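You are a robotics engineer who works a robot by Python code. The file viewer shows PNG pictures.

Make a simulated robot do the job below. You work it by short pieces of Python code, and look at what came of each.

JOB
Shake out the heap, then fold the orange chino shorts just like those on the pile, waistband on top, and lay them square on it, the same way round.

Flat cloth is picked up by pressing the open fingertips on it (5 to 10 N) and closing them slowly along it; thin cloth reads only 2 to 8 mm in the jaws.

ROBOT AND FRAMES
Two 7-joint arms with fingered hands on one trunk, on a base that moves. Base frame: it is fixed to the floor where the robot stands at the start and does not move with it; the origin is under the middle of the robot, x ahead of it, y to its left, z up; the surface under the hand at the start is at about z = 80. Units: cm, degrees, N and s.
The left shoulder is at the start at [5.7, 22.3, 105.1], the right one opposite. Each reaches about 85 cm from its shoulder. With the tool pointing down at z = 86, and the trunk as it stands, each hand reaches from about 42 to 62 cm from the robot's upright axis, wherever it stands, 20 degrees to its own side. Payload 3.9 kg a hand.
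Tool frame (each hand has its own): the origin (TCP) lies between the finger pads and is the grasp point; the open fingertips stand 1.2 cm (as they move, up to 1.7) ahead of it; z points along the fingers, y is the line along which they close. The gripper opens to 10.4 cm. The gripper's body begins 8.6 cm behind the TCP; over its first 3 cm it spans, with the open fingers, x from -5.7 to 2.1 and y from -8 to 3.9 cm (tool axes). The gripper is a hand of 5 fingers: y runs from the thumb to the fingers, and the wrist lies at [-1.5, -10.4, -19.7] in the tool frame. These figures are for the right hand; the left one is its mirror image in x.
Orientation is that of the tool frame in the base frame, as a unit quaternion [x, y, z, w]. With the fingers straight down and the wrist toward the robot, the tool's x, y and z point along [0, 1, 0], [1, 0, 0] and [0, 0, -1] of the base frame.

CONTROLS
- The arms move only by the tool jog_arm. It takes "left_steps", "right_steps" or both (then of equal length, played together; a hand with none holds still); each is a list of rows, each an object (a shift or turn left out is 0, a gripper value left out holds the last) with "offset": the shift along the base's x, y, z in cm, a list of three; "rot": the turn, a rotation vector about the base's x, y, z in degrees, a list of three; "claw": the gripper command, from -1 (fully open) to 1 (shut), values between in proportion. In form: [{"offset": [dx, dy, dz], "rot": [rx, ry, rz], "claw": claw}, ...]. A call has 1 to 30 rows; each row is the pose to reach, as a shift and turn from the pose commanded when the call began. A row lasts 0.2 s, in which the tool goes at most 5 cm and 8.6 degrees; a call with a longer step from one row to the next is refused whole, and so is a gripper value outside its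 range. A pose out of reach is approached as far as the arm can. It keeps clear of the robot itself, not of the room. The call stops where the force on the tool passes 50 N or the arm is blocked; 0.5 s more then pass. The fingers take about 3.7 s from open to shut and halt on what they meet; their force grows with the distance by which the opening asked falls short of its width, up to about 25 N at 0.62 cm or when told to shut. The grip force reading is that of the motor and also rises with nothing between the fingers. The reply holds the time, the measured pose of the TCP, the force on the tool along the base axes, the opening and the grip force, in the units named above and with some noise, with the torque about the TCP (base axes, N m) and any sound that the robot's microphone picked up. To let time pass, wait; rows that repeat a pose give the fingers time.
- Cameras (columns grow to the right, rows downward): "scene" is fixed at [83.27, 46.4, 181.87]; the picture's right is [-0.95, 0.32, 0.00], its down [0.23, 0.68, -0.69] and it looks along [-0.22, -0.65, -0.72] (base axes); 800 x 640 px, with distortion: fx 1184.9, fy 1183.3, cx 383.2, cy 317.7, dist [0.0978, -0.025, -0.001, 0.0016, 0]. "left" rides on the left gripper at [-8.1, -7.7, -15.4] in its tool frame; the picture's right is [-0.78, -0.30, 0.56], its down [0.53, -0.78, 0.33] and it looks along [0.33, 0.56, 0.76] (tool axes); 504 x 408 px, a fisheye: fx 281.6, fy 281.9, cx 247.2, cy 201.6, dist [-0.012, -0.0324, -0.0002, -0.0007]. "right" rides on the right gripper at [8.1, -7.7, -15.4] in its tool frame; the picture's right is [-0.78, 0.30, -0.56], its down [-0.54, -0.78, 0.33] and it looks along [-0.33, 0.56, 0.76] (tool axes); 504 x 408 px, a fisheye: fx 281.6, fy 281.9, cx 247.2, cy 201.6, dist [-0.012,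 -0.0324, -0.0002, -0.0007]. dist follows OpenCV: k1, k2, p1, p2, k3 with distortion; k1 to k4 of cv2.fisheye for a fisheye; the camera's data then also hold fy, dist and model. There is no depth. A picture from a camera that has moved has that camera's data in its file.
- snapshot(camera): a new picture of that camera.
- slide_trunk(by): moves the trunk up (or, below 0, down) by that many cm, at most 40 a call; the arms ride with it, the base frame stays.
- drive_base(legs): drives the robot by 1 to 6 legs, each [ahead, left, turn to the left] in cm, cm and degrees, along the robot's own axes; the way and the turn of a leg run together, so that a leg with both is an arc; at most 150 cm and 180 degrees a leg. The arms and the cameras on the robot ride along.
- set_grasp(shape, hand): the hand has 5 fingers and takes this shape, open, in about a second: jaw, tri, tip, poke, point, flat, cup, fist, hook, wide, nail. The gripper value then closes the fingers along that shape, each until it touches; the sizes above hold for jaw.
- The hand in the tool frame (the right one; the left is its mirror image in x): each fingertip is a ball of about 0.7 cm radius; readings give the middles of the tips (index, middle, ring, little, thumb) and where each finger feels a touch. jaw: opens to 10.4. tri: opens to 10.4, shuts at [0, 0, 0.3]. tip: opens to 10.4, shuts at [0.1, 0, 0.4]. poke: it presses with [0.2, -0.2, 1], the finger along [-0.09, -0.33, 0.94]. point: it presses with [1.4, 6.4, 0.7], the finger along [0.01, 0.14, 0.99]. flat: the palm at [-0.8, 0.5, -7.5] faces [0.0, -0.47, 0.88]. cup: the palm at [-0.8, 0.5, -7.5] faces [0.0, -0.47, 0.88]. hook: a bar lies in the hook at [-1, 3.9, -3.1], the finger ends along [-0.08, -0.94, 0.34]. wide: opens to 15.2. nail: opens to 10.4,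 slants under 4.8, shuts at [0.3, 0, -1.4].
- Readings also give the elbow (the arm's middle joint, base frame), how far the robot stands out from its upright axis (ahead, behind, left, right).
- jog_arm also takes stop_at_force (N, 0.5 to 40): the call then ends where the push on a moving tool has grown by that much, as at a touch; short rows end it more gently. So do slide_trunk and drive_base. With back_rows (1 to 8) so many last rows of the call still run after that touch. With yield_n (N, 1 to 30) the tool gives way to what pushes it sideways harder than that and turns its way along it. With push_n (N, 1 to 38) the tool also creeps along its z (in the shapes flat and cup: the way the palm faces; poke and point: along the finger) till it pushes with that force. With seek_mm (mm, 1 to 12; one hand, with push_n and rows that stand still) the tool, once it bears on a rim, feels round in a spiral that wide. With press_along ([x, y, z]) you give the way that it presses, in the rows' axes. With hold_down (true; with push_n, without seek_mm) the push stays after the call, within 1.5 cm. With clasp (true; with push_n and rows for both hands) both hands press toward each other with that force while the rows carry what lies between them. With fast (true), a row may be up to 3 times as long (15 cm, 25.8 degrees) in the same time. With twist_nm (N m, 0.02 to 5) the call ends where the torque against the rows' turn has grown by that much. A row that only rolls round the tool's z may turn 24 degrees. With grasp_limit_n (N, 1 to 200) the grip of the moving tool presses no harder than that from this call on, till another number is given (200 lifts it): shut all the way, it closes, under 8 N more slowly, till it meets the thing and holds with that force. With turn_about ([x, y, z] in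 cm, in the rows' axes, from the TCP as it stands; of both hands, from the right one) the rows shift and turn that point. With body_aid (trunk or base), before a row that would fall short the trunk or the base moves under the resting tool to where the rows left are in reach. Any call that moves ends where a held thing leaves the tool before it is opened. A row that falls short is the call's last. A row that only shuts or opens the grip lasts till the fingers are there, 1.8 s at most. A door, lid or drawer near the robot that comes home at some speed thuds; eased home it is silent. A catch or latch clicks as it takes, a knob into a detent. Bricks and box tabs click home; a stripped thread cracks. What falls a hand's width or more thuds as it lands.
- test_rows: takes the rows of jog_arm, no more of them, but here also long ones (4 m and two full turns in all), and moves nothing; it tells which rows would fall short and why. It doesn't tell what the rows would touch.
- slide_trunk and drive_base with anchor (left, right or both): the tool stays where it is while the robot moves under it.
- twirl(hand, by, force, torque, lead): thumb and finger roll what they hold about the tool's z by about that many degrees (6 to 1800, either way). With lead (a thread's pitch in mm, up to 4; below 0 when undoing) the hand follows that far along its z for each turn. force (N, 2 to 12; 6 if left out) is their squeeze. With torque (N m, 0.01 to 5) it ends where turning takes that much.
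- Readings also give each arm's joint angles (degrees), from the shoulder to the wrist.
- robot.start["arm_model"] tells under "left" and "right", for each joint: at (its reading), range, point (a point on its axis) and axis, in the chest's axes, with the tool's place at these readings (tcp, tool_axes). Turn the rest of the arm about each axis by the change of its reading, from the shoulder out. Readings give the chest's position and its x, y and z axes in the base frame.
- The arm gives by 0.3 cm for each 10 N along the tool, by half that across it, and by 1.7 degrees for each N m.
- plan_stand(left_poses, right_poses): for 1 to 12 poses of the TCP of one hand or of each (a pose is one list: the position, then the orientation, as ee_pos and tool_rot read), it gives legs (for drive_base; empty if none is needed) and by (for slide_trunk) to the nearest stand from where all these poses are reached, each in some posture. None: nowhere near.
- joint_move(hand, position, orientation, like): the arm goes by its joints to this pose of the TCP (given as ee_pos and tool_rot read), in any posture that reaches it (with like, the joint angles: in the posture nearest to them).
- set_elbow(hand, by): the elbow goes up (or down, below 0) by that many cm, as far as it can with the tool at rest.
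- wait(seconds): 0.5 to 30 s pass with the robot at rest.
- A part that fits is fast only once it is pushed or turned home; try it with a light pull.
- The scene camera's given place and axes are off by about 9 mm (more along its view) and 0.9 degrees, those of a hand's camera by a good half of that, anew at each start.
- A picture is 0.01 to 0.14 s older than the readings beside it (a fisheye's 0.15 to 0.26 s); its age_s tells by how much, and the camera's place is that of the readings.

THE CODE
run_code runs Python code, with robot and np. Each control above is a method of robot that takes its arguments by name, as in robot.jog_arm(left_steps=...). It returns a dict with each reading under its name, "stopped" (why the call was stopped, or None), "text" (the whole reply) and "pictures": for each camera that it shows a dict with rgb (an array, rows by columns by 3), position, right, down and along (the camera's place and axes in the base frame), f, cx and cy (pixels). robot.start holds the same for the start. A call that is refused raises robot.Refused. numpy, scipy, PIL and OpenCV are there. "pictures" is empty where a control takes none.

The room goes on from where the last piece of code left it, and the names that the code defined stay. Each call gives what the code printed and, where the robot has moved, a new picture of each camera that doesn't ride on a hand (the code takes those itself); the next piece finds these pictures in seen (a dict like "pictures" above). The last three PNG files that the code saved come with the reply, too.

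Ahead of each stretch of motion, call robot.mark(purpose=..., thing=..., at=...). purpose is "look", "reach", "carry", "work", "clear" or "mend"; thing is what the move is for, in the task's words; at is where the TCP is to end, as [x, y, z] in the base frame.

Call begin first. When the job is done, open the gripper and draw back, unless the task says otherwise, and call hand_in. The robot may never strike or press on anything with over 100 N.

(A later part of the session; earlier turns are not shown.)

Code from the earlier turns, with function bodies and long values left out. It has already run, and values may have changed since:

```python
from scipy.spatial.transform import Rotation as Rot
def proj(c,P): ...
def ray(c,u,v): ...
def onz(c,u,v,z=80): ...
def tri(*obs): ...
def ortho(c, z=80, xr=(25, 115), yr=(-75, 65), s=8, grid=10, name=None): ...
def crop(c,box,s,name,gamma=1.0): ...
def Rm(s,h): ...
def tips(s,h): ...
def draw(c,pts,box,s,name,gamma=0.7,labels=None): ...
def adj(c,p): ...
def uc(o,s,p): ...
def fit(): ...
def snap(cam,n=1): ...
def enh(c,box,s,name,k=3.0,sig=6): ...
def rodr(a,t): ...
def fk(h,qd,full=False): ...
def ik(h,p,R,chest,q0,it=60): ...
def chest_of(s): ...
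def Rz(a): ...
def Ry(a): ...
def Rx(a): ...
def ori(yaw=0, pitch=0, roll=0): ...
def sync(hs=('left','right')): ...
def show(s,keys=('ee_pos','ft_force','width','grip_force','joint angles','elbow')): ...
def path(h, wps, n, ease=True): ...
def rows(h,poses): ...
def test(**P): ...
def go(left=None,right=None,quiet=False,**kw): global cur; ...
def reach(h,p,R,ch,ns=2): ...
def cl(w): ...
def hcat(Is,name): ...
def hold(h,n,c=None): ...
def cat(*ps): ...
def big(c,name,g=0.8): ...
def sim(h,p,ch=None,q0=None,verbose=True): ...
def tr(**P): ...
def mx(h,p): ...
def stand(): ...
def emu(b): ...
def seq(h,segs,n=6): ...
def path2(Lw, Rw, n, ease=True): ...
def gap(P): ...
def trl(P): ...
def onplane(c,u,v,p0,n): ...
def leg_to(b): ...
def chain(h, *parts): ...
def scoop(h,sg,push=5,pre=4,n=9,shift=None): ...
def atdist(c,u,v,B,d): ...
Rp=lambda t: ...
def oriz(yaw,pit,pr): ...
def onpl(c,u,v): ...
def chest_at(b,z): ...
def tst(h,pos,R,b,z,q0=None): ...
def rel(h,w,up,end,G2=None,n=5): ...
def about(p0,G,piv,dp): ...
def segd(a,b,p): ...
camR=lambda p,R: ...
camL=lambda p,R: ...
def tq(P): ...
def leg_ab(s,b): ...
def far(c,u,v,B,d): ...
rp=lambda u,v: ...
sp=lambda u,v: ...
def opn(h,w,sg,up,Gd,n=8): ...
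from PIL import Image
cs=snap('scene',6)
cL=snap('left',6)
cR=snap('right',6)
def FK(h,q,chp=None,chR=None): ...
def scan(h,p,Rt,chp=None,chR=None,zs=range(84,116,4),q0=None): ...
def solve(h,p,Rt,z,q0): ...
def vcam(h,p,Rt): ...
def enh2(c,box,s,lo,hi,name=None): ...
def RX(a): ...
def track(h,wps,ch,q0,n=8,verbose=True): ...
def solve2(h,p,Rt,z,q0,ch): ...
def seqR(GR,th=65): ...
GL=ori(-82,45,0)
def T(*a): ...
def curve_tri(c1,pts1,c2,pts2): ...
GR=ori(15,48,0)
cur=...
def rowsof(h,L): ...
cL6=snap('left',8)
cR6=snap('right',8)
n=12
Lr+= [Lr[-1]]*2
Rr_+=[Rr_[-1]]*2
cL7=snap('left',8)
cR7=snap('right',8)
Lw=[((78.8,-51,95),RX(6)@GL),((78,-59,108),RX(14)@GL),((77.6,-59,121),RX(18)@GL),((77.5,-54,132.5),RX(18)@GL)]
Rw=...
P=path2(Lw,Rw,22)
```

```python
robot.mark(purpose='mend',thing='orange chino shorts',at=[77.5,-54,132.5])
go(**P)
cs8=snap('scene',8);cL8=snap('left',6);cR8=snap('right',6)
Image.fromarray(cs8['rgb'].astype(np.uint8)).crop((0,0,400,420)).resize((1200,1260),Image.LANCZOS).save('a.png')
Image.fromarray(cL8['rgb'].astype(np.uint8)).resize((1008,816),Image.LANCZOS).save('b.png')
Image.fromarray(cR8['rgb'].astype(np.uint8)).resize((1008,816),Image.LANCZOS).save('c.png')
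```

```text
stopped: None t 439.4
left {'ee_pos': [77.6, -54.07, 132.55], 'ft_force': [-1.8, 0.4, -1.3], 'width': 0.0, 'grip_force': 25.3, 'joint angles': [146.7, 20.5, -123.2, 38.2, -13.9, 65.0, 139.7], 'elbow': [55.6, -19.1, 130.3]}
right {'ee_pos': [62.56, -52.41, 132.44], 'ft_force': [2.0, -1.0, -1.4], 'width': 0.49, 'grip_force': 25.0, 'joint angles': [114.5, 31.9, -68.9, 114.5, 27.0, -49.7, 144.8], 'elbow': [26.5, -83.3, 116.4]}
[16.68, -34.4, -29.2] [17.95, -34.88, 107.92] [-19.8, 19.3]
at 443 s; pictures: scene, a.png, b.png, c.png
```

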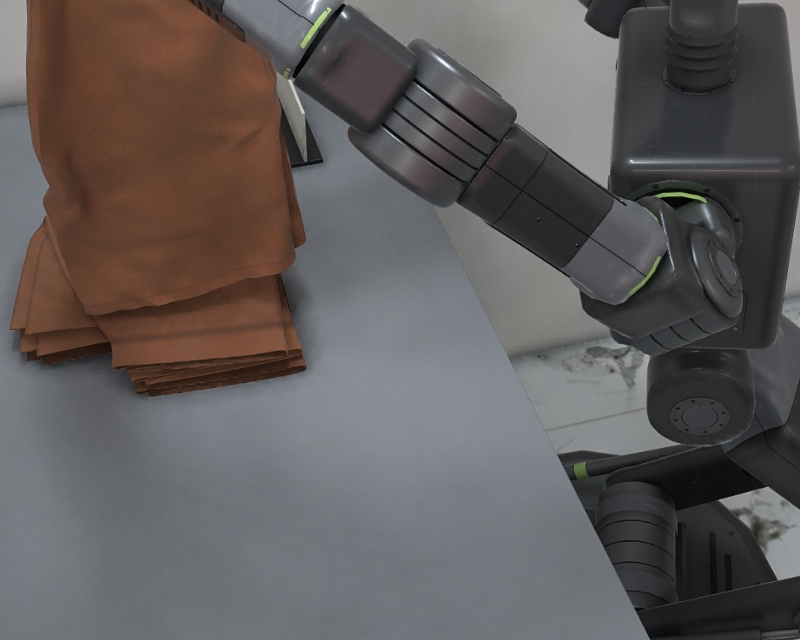

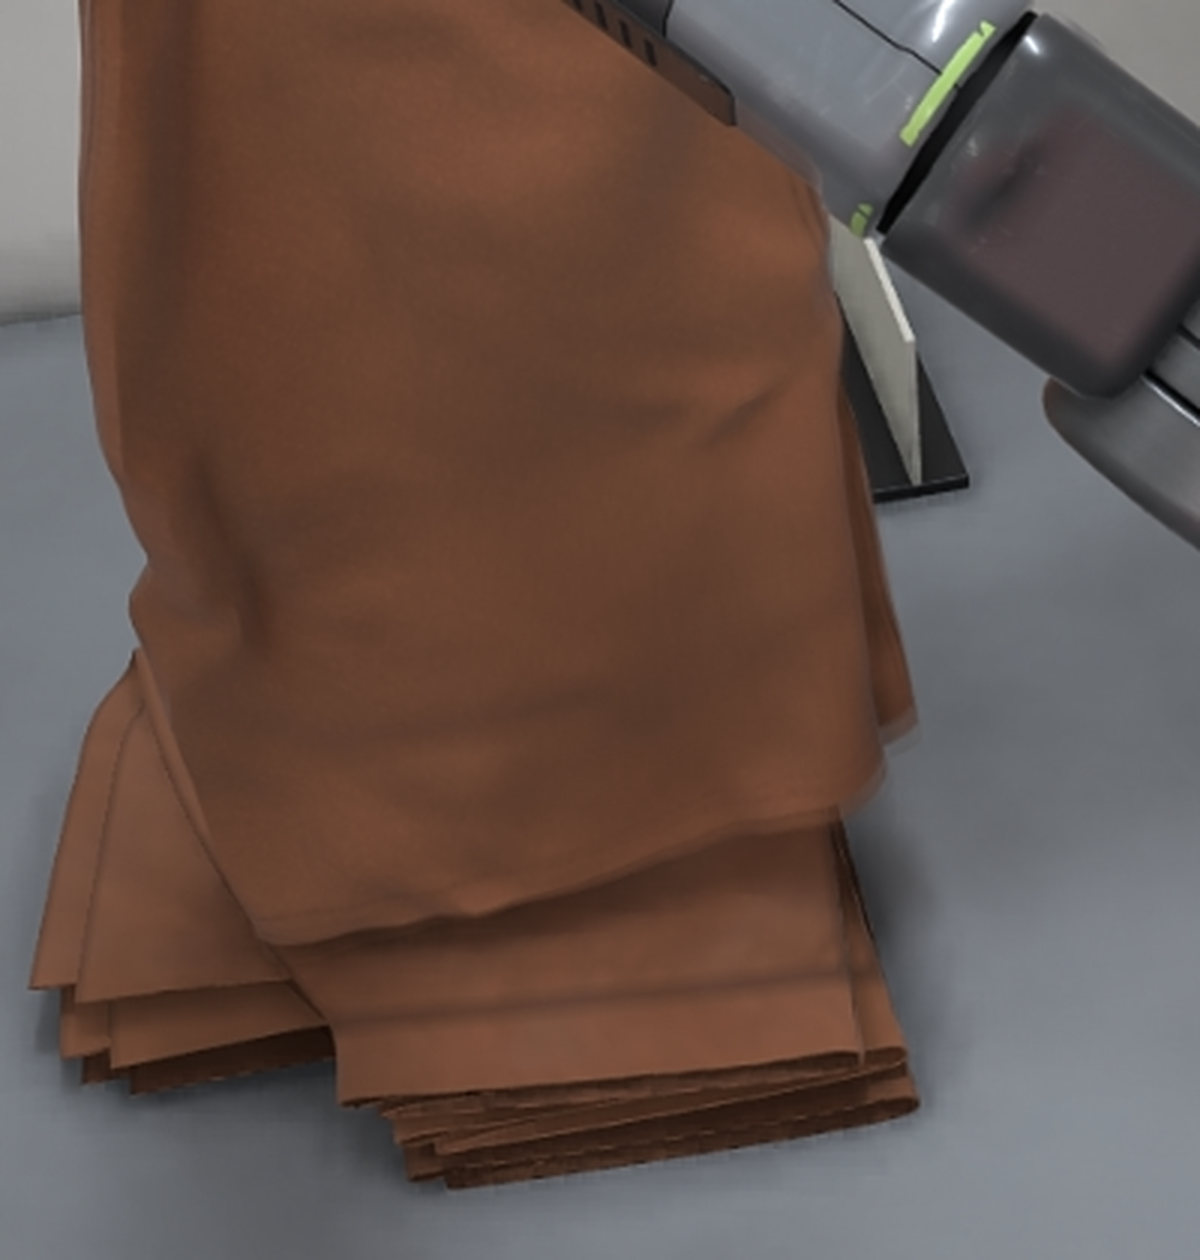

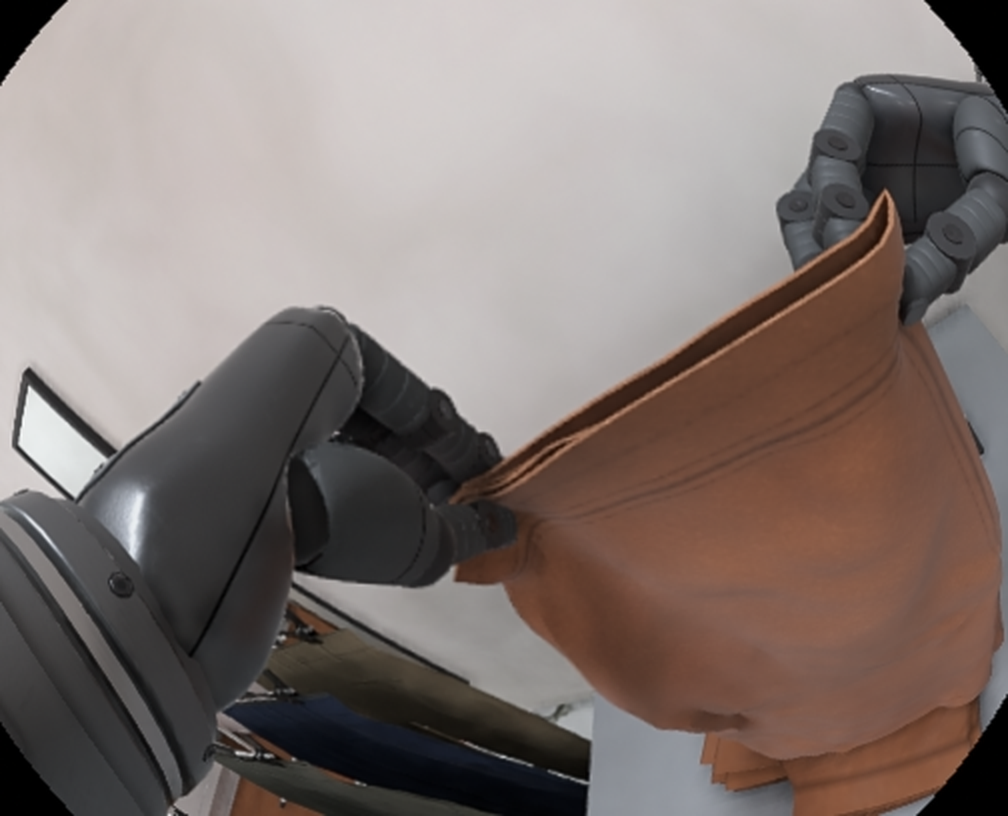

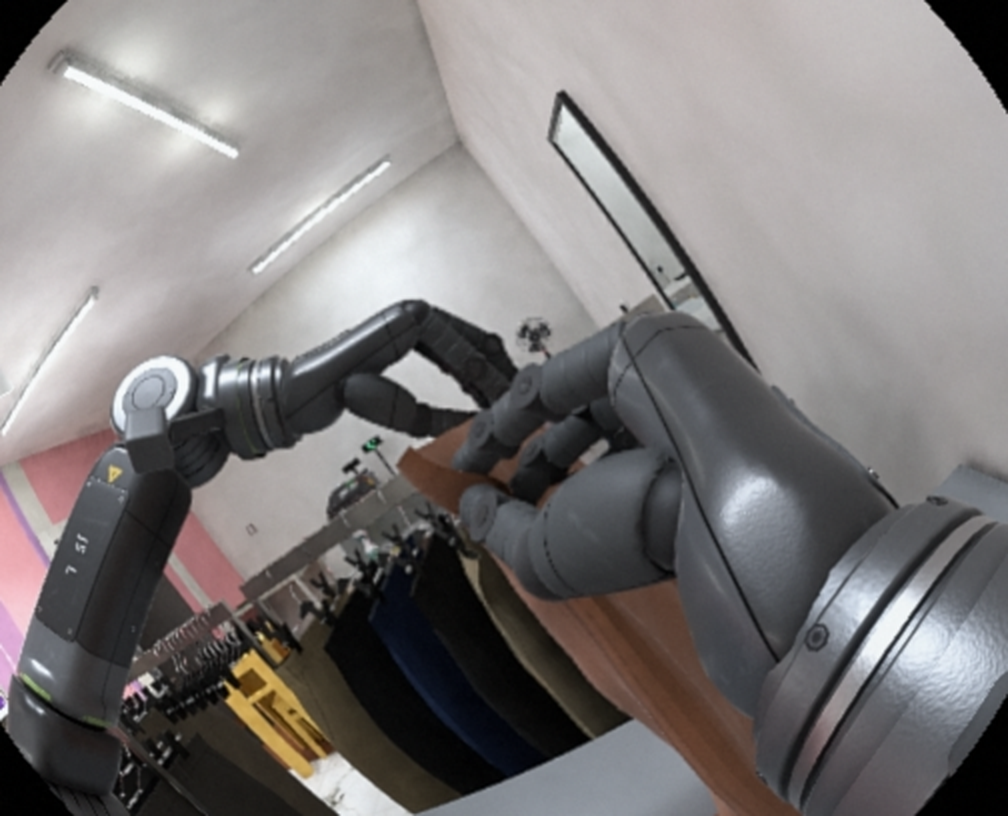

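```python
cs8=snap('scene',8);cL8=snap('left',6)
def ony(c,u,v,y):
    r=ray(c,u,v);o_,d_=(r if isinstance(r,tuple) else (np.array(c['position']),r))
    return np.array(o_)+np.array(d_)*(y-o_[1])/d_[1]
for nm_,(x,y) in dict(far_top=(80,10),far_mid=(85,350),far_k1=(112,470),far_k2=(145,560),far_k3=(130,610),far_hem=(265,935),hem_mid=(560,890),near_hemA=(885,770),near_hemB=(915,725),crotch=(840,390),near_up=(815,200)).items():
    print(nm_,[ony(cs8,x/3,y/3,yy).round(1) for yy in(-50,-53,-56)])
Image.fromarray(cs8['rgb'].astype(np.uint8)).crop((0,0,400,420)).resize((1200,1260),Image.LANCZOS).save('a.png')
enh2(cL8,(230,220,504,408),5,10,200,'b.png')
for nm_,(x,y),z in[('top waist near',(862,1053),83.7),('top waist far',(340,1102),83),('top hem far',(30,988),83),('top fold far',(135,652),83.3)]:
    print(nm_,onz(cs8,x/3-.5,y/3-.5,z).round(1))
for nm_,(x,y),z in[('top waist near',(1248,718),83.7),('top waist far',(567,843),83),('top hem far',(110,730),83),('top fold far',(175,272),83.3),('fold near',(1040,130),83.7)]:
    print('orig',nm_,onz(cs8,x/4-.5,160+y/4-.5,z).round(1))
```

```text
far_top [array([ 81.1, -50. , 126.9]), array([ 81. , -53. , 125.1]), array([ 81. , -56. , 123.4])]
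far_mid [array([ 83.3, -50. , 115.6]), array([ 83.3, -53. , 113.5]), array([ 83.4, -56. , 111.4])]
far_k1 [array([ 83.5, -50. , 111. ]), array([ 83.5, -53. , 108.7]), array([ 83.5, -56. , 106.5])]
far_k2 [array([ 83.2, -50. , 107.2]), array([ 83.2, -53. , 104.9]), array([ 83.2, -56. , 102.5])]
far_k3 [array([ 84. , -50. , 105.3]), array([ 84. , -53. , 102.9]), array([ 84.1, -56. , 100.5])]
far_hem [array([ 82.3, -50. ,  89.5]), array([ 82.3, -53. ,  86.6]), array([ 82.3, -56. ,  83.7])]
hem_mid [array([ 71.6, -50. ,  88.4]), array([ 71.2, -53. ,  85.5]), array([ 70.9, -56. ,  82.6])]
near_hemA [array([ 58.9, -50. ,  90.7]), array([ 58.1, -53. ,  87.9]), array([ 57.4, -56. ,  85.1])]
near_hemB [array([ 57.6, -50. ,  92.7]), array([ 56.8, -53. ,  89.9]), array([ 56. , -56. ,  87.1])]
crotch [array([ 59.6, -50. , 108.6]), array([ 58.9, -53. , 106.3]), array([ 58.2, -56. , 104. ])]
near_up [array([ 60. , -50. , 116.2]), array([ 59.3, -53. , 114.2]), array([ 58.6, -56. , 112.1])]
top waist near [ 62.3 -42.7  83.7]
top waist far [ 81.1 -47.2  83. ]
top hem far [ 91.1 -56.9  83. ]
top fold far [ 84.6 -74.9  83.3]
orig top waist near [ 59.1 -43.5  83.7]
orig top waist far [ 78.3 -45.7  83. ]
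orig top hem far [ 89.5 -54.1  83. ]
orig top fold far [ 85.  -72.9  83.3]
orig fold near [ 57.9 -70.7  83.7]
at 443 s; pictures: a.png, b.png
```

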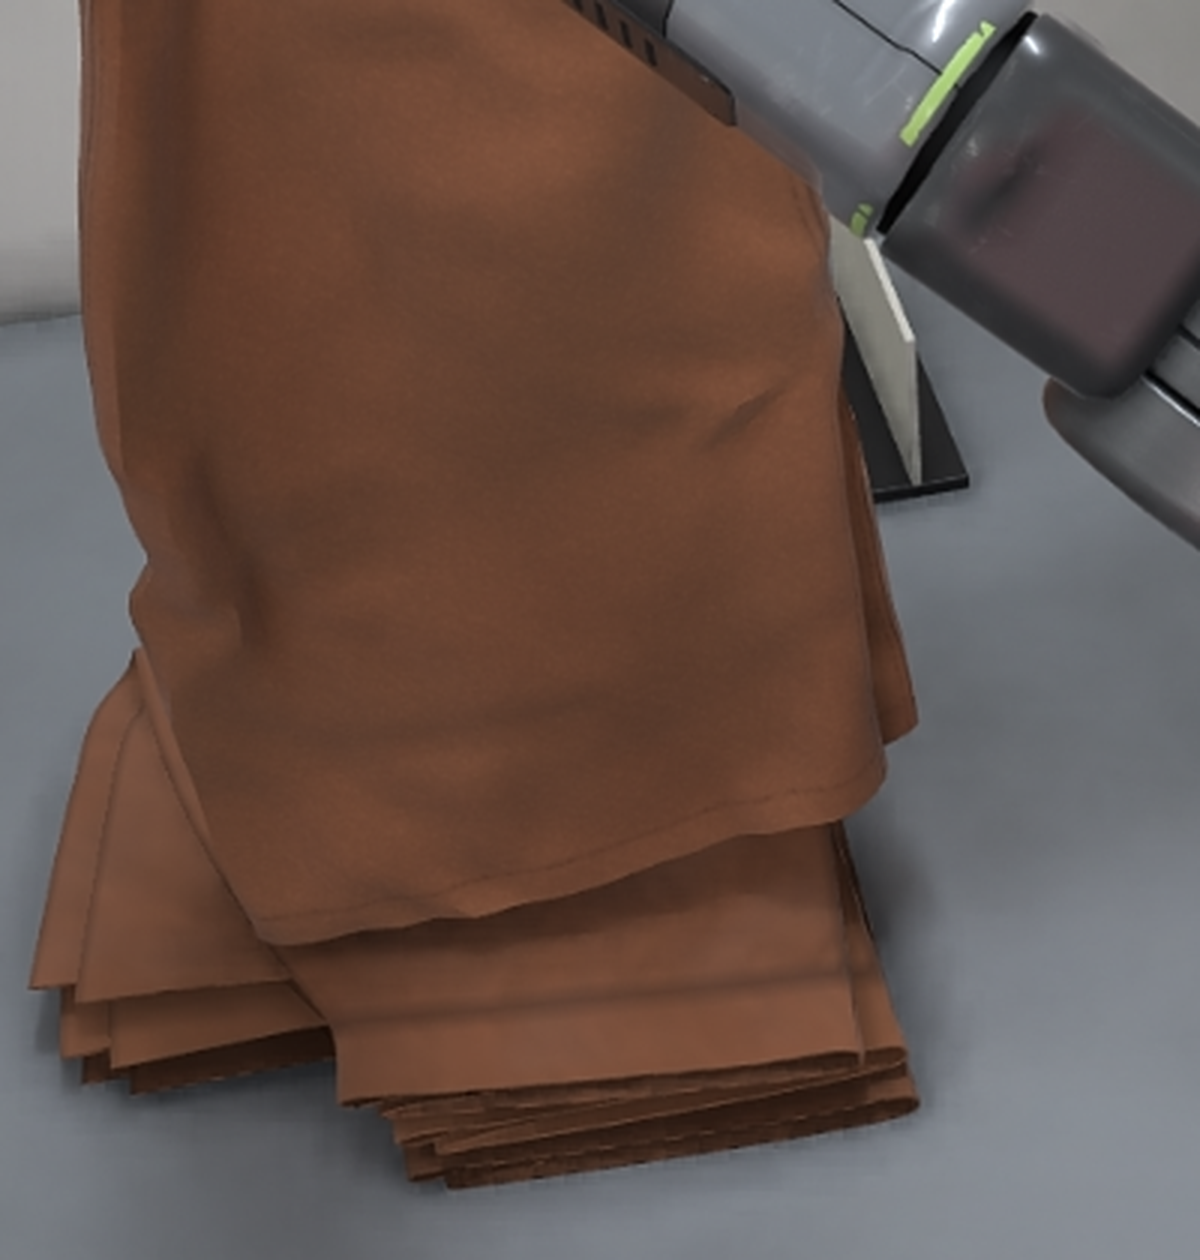

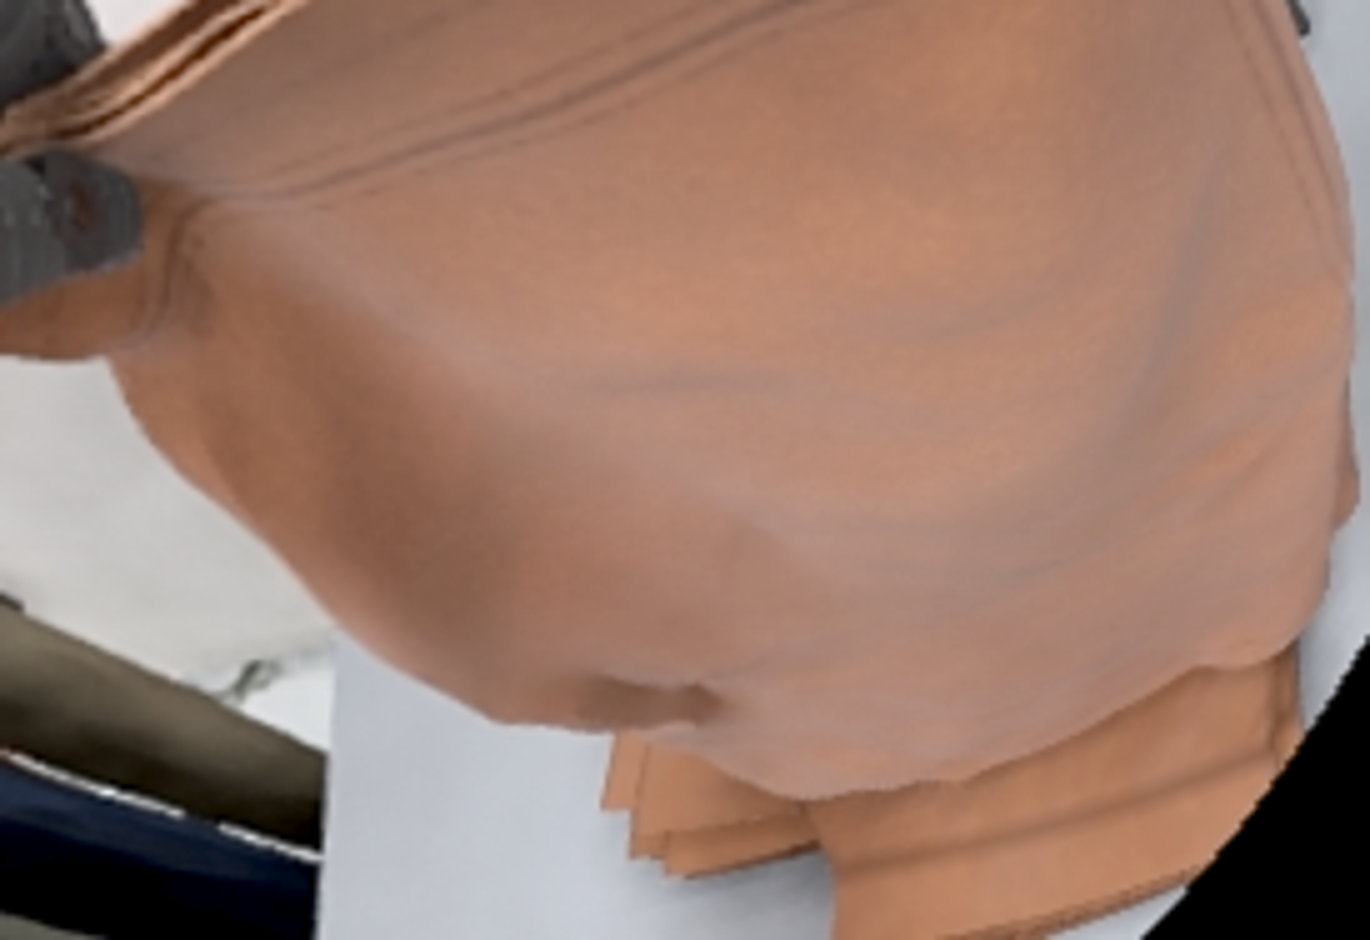

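```python
def RZ(a): return Rot.from_euler('z',a,degrees=True).as_matrix()
def both(M,psi,thL,thR,yl=0,d=15.0):
    M=np.array(M,float);e_=np.array([np.cos(np.radians(psi)),np.sin(np.radians(psi)),0])
    return (M+e_*d/2,RZ(yl)@RX(thL)@GL),(M-e_*d/2,RZ(psi+6)@RX(thR)@GR)
W=[both((76,-51.5,132.5),-15,12,70,4),both((79,-51.5,131.3),-21,8,68,6),both((77.2,-56.5,127.5),-21,10,68,4),both((75,-62,122.5),-21,12,68,0),both((73,-67.5,117.5),-21,14,68,0)]
P=path2([w[0] for w in W],[w[1] for w in W],20)
print(tq(P),mx('left',P['left']),mx('right',P['right']))
CH=(np.array(cur['chest position']),np.array(cur['chest axes']).T)
W2=[both((71,-73,111),-20,14,65,0),both((70,-68,103),-17,10,45,-4),both((70.2,-58,95),-15,4,22,-8),both((70.7,-48,87.5),-13.5,0,0,-10)]
track('left',[w[0] for w in W+W2],CH,cur['left_joint angles']);track('right',[w[1] for w in W+W2],CH,cur['right_joint angles']);
```

```text
OK (np.float64(2.5363708577693367), np.float64(2.291207039587776)) (np.float64(2.69447311356143), np.float64(3.2402396008605376))
  left [ 83. -53. 132.] [ 140.   18. -121.   25.  -12.   65.  136.] err 0.0 el [ 58. -21. 128.] wr [ 80. -34. 143.] min el y,z -21 128
  left [ 86. -54. 131.] [ 136.   18. -120.   22.  -11.   61.  133.] err 0.0 el [ 59. -22. 126.] wr [ 82. -34. 141.] min el y,z -22 126
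  left [ 84. -59. 128.] [ 135.   17. -120.   30.  -11.   54.  134.] err 0.0 el [ 59. -23. 126.] wr [ 81. -39. 138.] min el y,z -23 126
  left [ 82. -65. 122.] [ 130.   13. -119.   33.  -10.   50.  131.] err 0.0 el [ 59. -26. 124.] wr [ 80. -45. 133.] min el y,z -26 124
  left [ 80. -70. 118.] [ 127.    8. -120.   35.  -11.   43.  133.] err 0.0 el [ 59. -29. 122.] wr [ 79. -51. 129.] min el y,z -29 122
  left [ 78. -76. 111.] [ 121.    3. -120.   36.  -11.   35.  132.] err 0.0 el [ 59. -32. 120.] wr [ 77. -56. 123.] min el y,z -32 120
  left [ 77. -70. 103.] [ 115.   20. -112.   62.  -12.   22.  118.] err 0.0 el [ 63. -23. 116.] wr [ 77. -50. 113.] min el y,z -31 116
  left [ 77. -60.  95.] [ 97.  41. -97.  77. -12.  24.  98.] err 0.0 el [ 65. -13. 107.] wr [ 79. -39. 103.] min el y,z -22 107
  left [ 78. -50.  88.] [ 79.  53. -85.  79.  -6.  36.  80.] err 0.0 el [ 62.  -5. 101.] wr [ 80. -28.  94.] min el y,z -11 101
  right [ 69. -50. 132.] [116.  19. -73. 104.  19. -59. 146.] err 0.0 el [ 32. -78. 118.] wr [ 47. -54. 128.] min el y,z -83 117
  right [ 72. -49. 131.] [117.  13. -76.  98.  15. -64. 146.] err 0.0 el [ 35. -76. 118.] wr [ 50. -51. 127.] min el y,z -78 118
  right [ 70. -54. 128.] [112.  22. -77. 107.  12. -62. 147.] err 0.0 el [ 32. -80. 115.] wr [ 48. -56. 123.] min el y,z -80 115
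  right [ 68. -59. 122.] [105.  33. -78. 114.   6. -57. 150.] err 0.0 el [ 27. -84. 111.] wr [ 46. -61. 118.] min el y,z -84 111
  right [ 66. -65. 118.] [ 97.  44. -79. 118.  -2. -49. 153.] err 0.0 el [ 22. -87. 108.] wr [ 44. -67. 113.] min el y,z -87 108
  right [ 64. -70. 111.] [ 87.  54. -78. 118. -15. -37. 159.] err 0.0 el [ 16. -88. 104.] wr [ 42. -73. 107.] min el y,z -88 104
  right [ 63. -66. 103.] [ 86.  53. -87. 122. -24. -37. 146.] err 0.0 el [ 16. -88. 103.] wr [ 41. -71. 102.] min el y,z -88 103
  right [ 63. -56.  95.] [  88.   39. -100.  125.  -24.  -52.  123.] err 0.0 el [ 24. -86. 103.] wr [ 41. -61.  97.] min el y,z -88 103
  right [ 63. -46.  88.] [  87.   18. -109.  120.  -21.  -69.  103.] err 0.0 el [ 34. -78. 101.] wr [ 42. -51.  93.] min el y,z -85 101
at 443 s; pictures: scene
```

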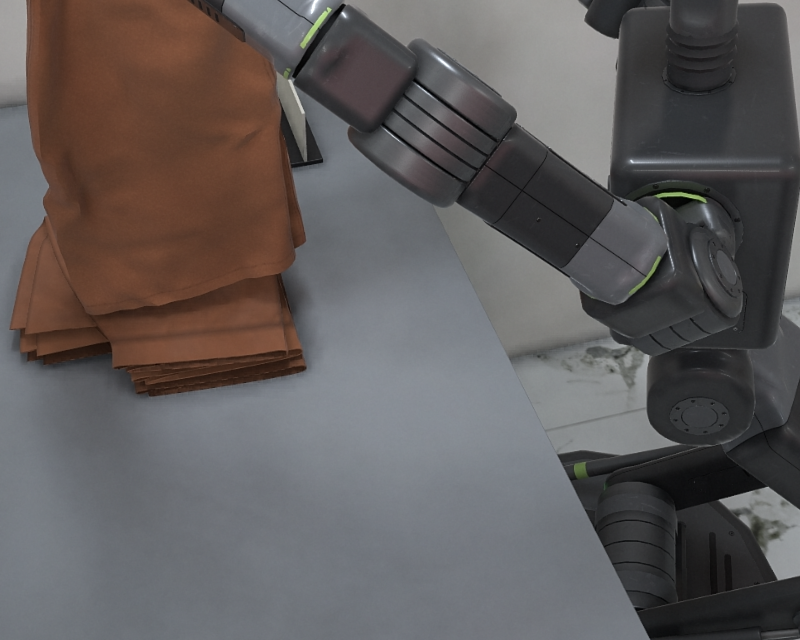

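```python
print('far hem',T((cL8,230+810/5,220+795/5),(cs8,275/3,942/3)),'near hem',T((cL8,230+1300/5,220+635/5),(cs8,882/3,785/3)))
W=[both((79,-51.0,132.6),-21,8,68,6)]
P=path2([w[0] for w in W],[w[1] for w in W],9)
print(tq(P))
robot.mark(purpose='carry',thing='orange chino shorts',at=W[0][0][0].round(1).tolist())
go(**P)
def look(n=4,box=(0,60,400,420)):
    global cs,cL,cR
    cs=snap('scene',n);cL=snap('left',n);cR=snap('right',n)
    enh2(cs,box,3,5,200,'a.png')
    I=Image.new('RGB',(2016,816));I.paste(Image.fromarray(cL['rgb'].astype(np.uint8)).resize((1008,816),Image.LANCZOS),(0,0));I.paste(Image.fromarray(cR['rgb'].astype(np.uint8)).resize((1008,816),Image.LANCZOS),(1008,0));I.resize((1600,648)).save('b.png')
look()
```

```text
far hem (array([ 81.8, -54.4,  84.7]), [0.24, 0.24]) near hem (array([ 59.9, -49.8,  90.4]), [0.78, 0.78])
OK
stopped: None t 445.9
left {'ee_pos': [86.08, -53.66, 132.55], 'ft_force': [-2.3, 1.2, -1.0], 'width': 0.0, 'grip_force': 25.3, 'joint angles': [134.5, 14.2, -119.0, 12.1, -10.6, 67.5, 132.6], 'elbow': [58.1, -24.5, 126.1]}
right {'ee_pos': [72.07, -48.31, 132.56], 'ft_force': [2.2, -1.4, -1.0], 'width': 0.49, 'grip_force': 24.8, 'joint angles': [118.2, 11.3, -75.5, 96.3, 16.4, -64.1, 145.4], 'elbow': [34.5, -74.9, 119.5]}
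[16.68, -34.4, -29.2] [17.98, -34.83, 108.08] [-19.8, 19.3]
at 447 s; pictures: scene, a.png, b.png
```

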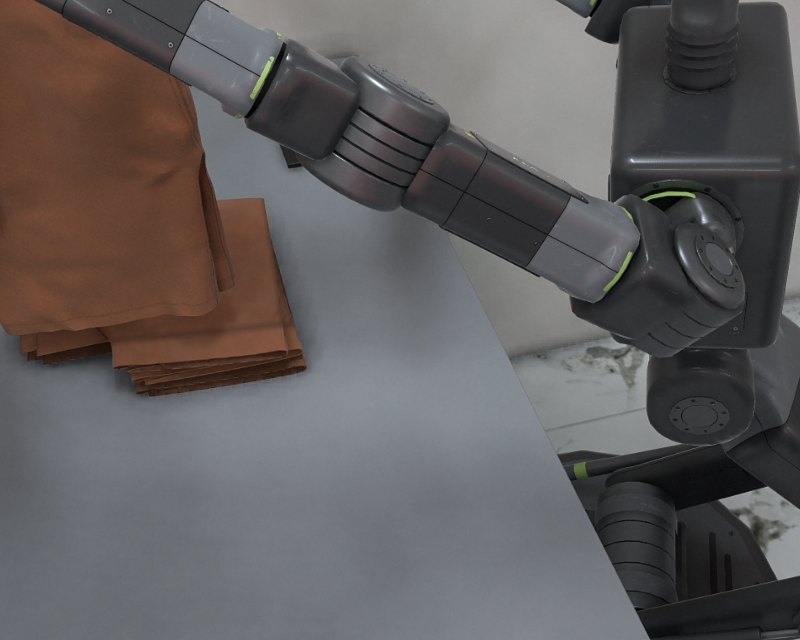

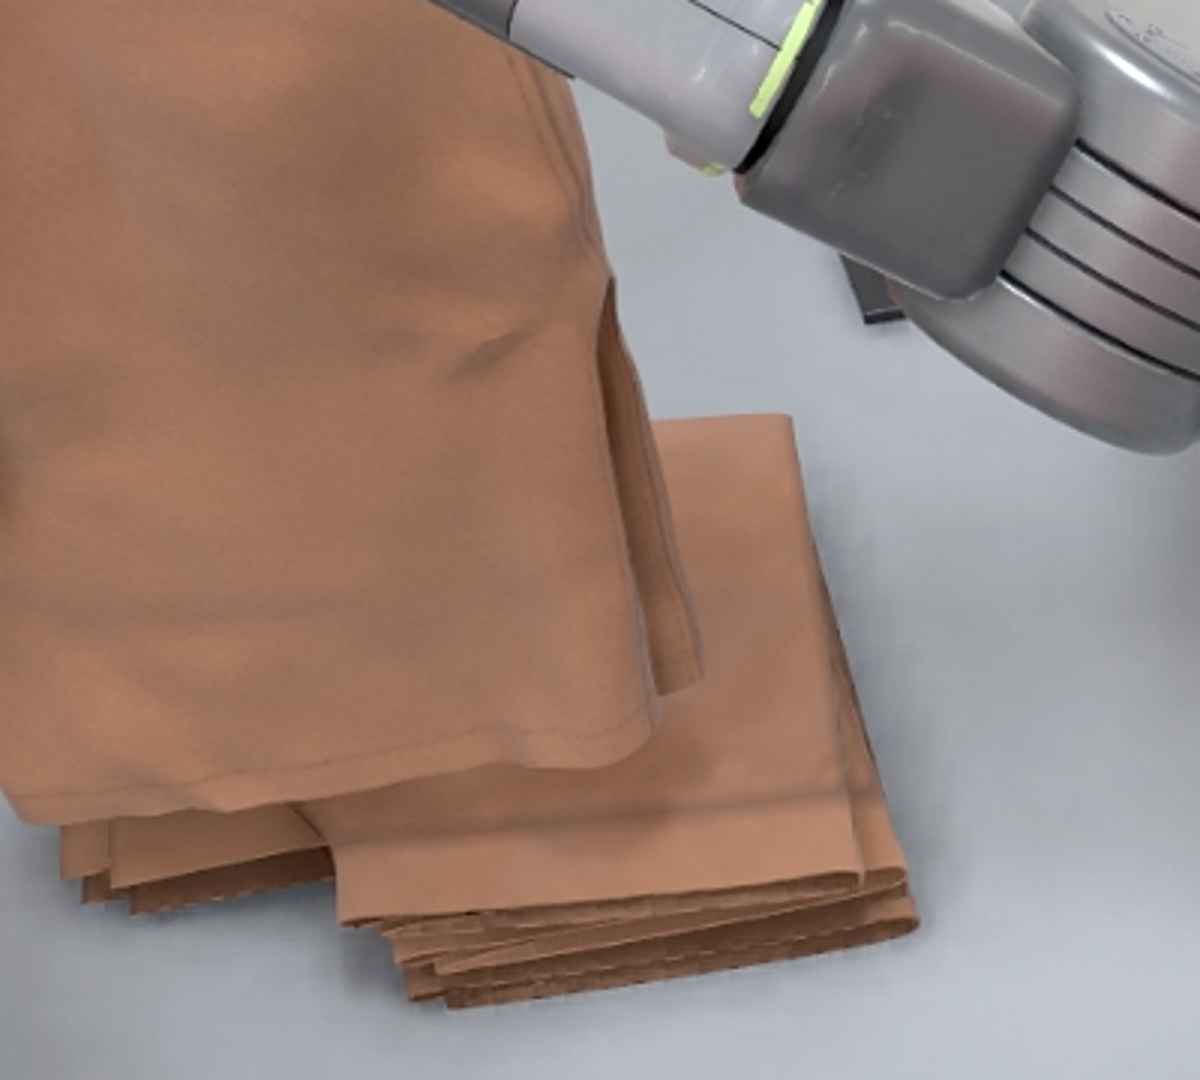

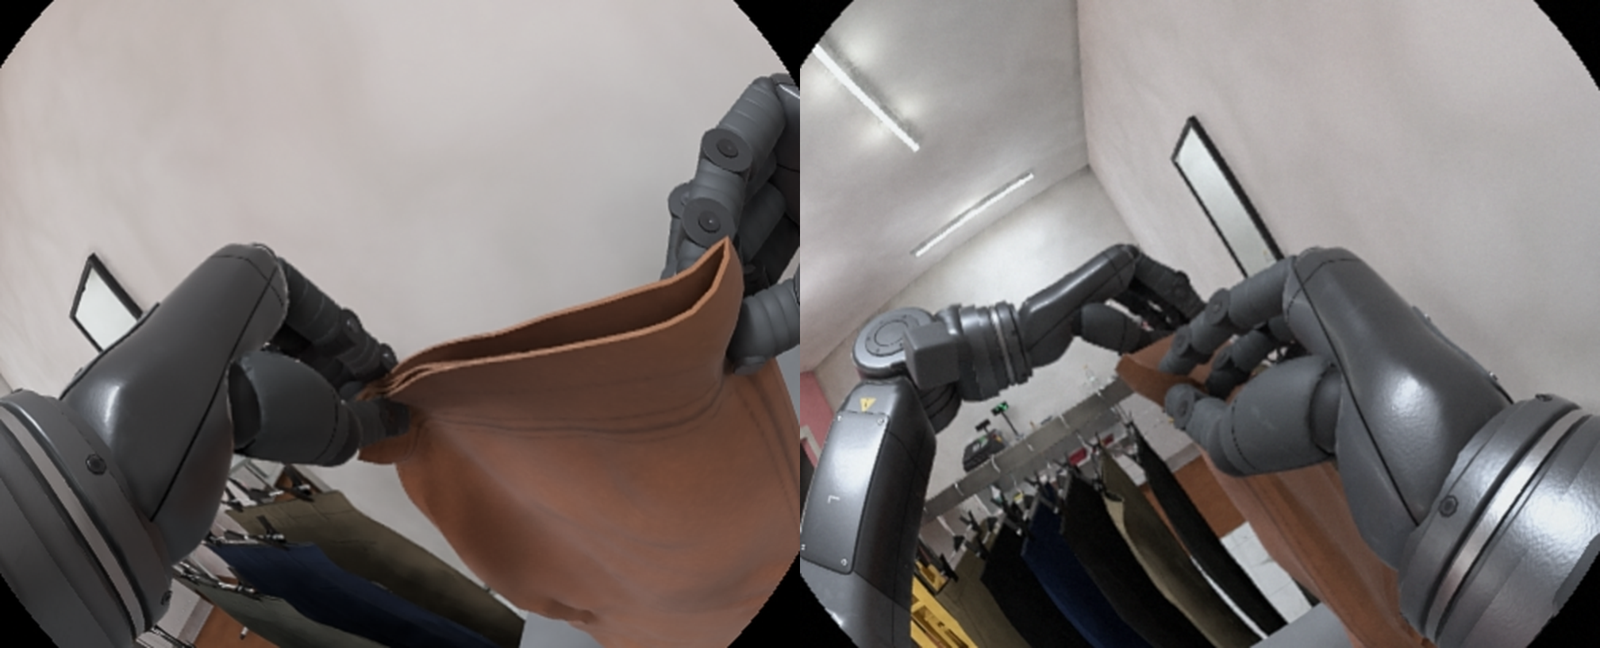

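```python
W=[both((78.1,-53.5,130.9),-21,9,68,5),both((76.9,-56.8,127.8),-21,10,68,4),both((75,-61.8,122.6),-21,12,68,0)]
P=path2([w[0] for w in W],[w[1] for w in W],12)
print(tq(P))
robot.mark(purpose='work',thing='legs of the orange chino shorts',at=W[-1][0][0].round(1).tolist())
go(**P)
look()
```

```text
OK
stopped: None t 450.5
left {'ee_pos': [82.1, -64.49, 122.61], 'ft_force': [-1.5, 0.6, -0.7], 'width': 0.0, 'grip_force': 24.9, 'joint angles': [130.0, 14.3, -115.8, 34.5, -14.8, 49.9, 132.8], 'elbow': [59.2, -25.2, 124.2]}
right {'ee_pos': [68.0, -59.18, 122.55], 'ft_force': [1.7, -1.1, -1.2], 'width': 0.48, 'grip_force': 25.0, 'joint angles': [104.6, 32.7, -78.0, 114.5, 4.9, -57.7, 150.3], 'elbow': [27.2, -84.0, 111.6]}
[16.68, -34.4, -29.2] [17.92, -34.91, 108.18] [-19.8, 19.3]
at 451 s; pictures: scene, a.png, b.png
```

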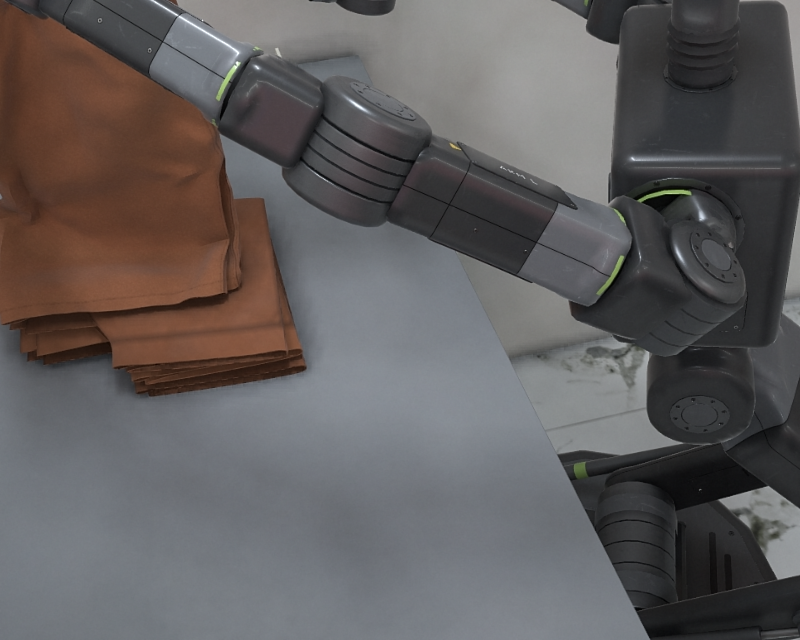

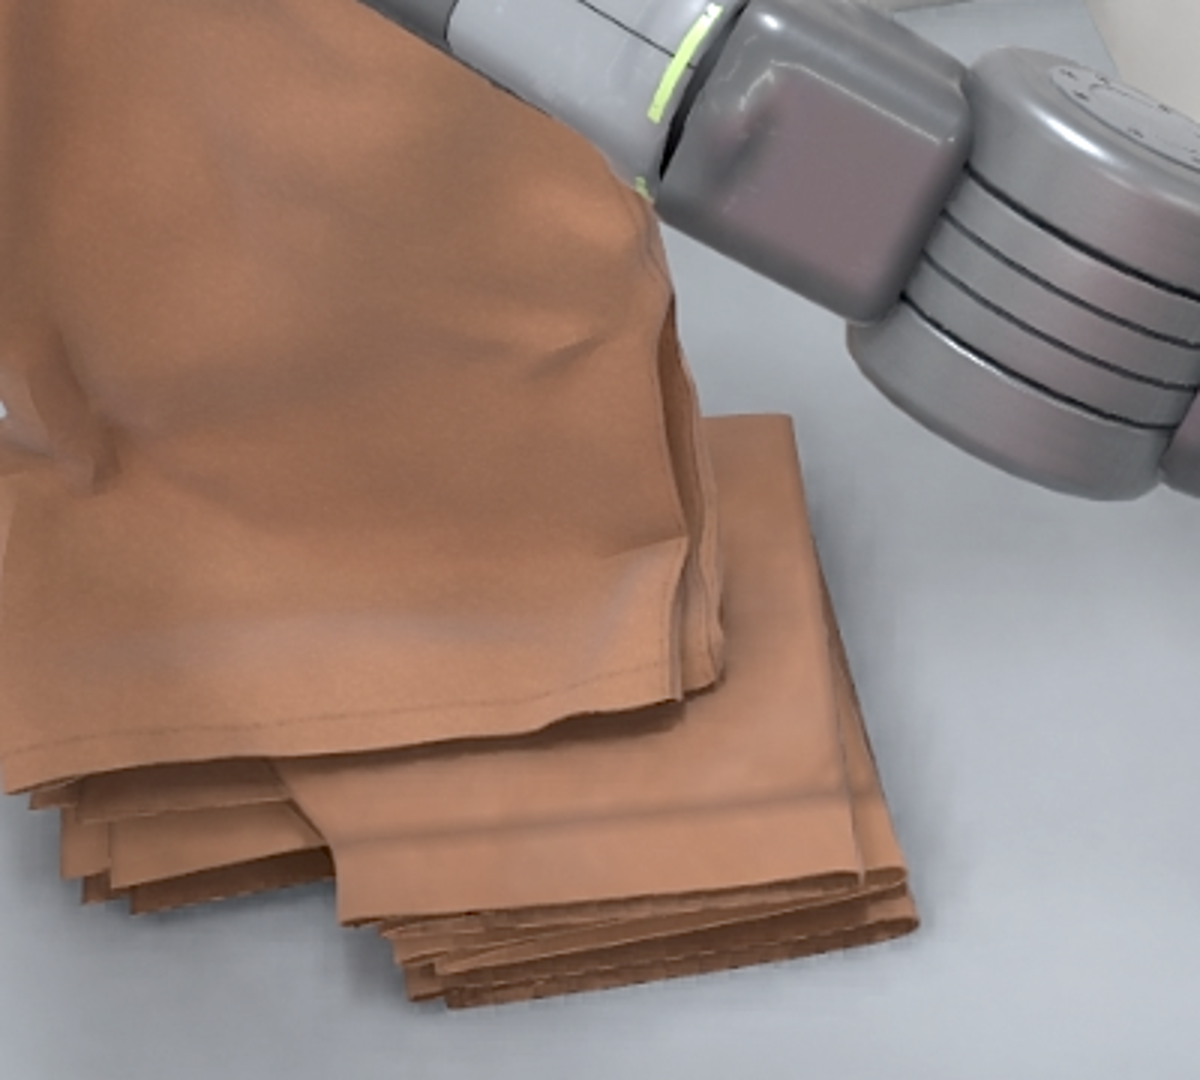

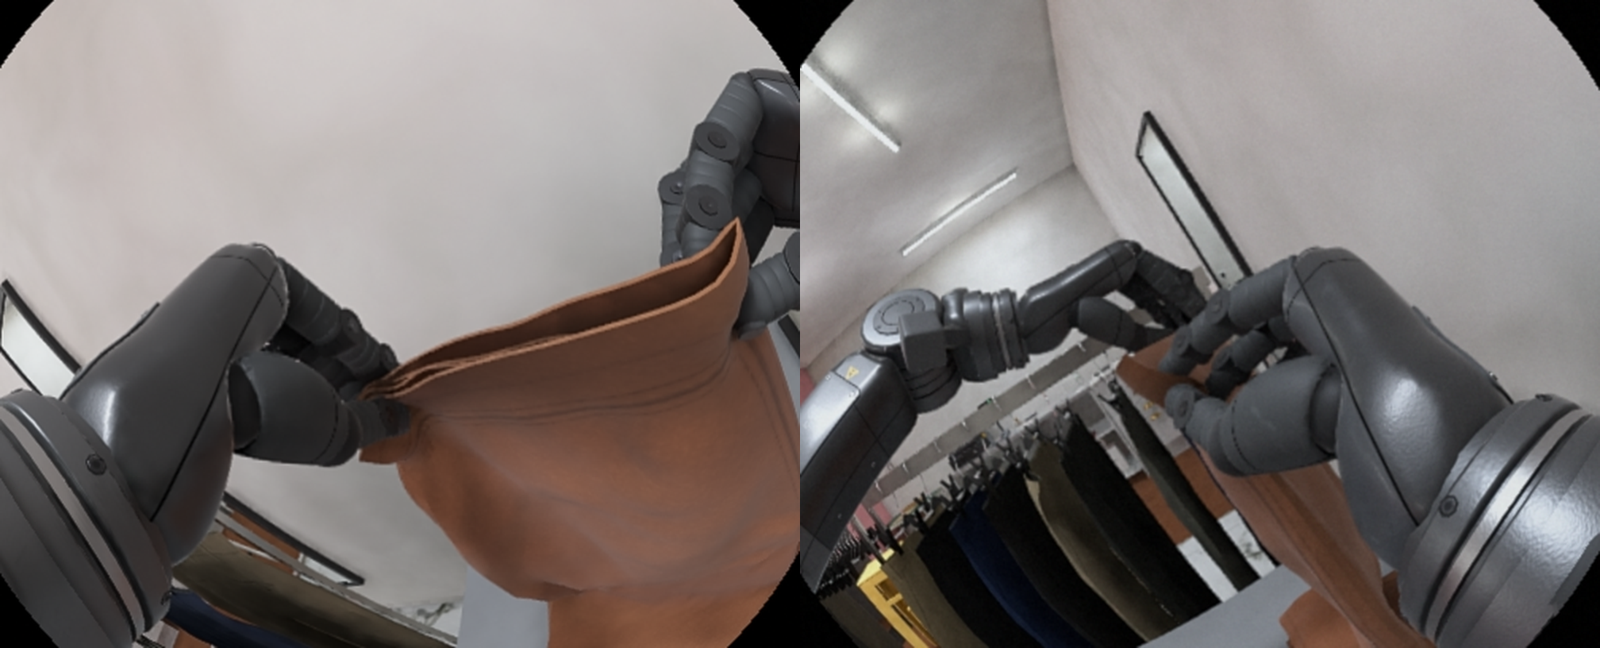

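```python
cs=snap('scene',16)
enh2(cs,(170,210,290,320),9,5,190,'a.png')
enh2(cs,(0,260,130,350),9,5,190,'b.png')
for nm_,(u,v),z in[('A far',(1.7,324.3),85.3),('A near',(227.3,293.3),85.7),('B near',(240.7,285),85.2),('A mid',(120,311),85.7),('pile FN',(263.5,198),83.7)]:
    print(nm_,onz(cs,u-.5,v-.5,z).round(1))
enh2(cR,(290,290,460,408),7,5,190,'c.png')
```

```text
A far [ 91.7 -55.5  85.3]
A near [ 66.7 -51.9  85.7]
B near [ 64.8 -53.3  85.2]
A mid [ 78.9 -53.   85.7]
pile FN [ 57.7 -69.5  83.7]
at 451 s; pictures: a.png, b.png, c.png
```

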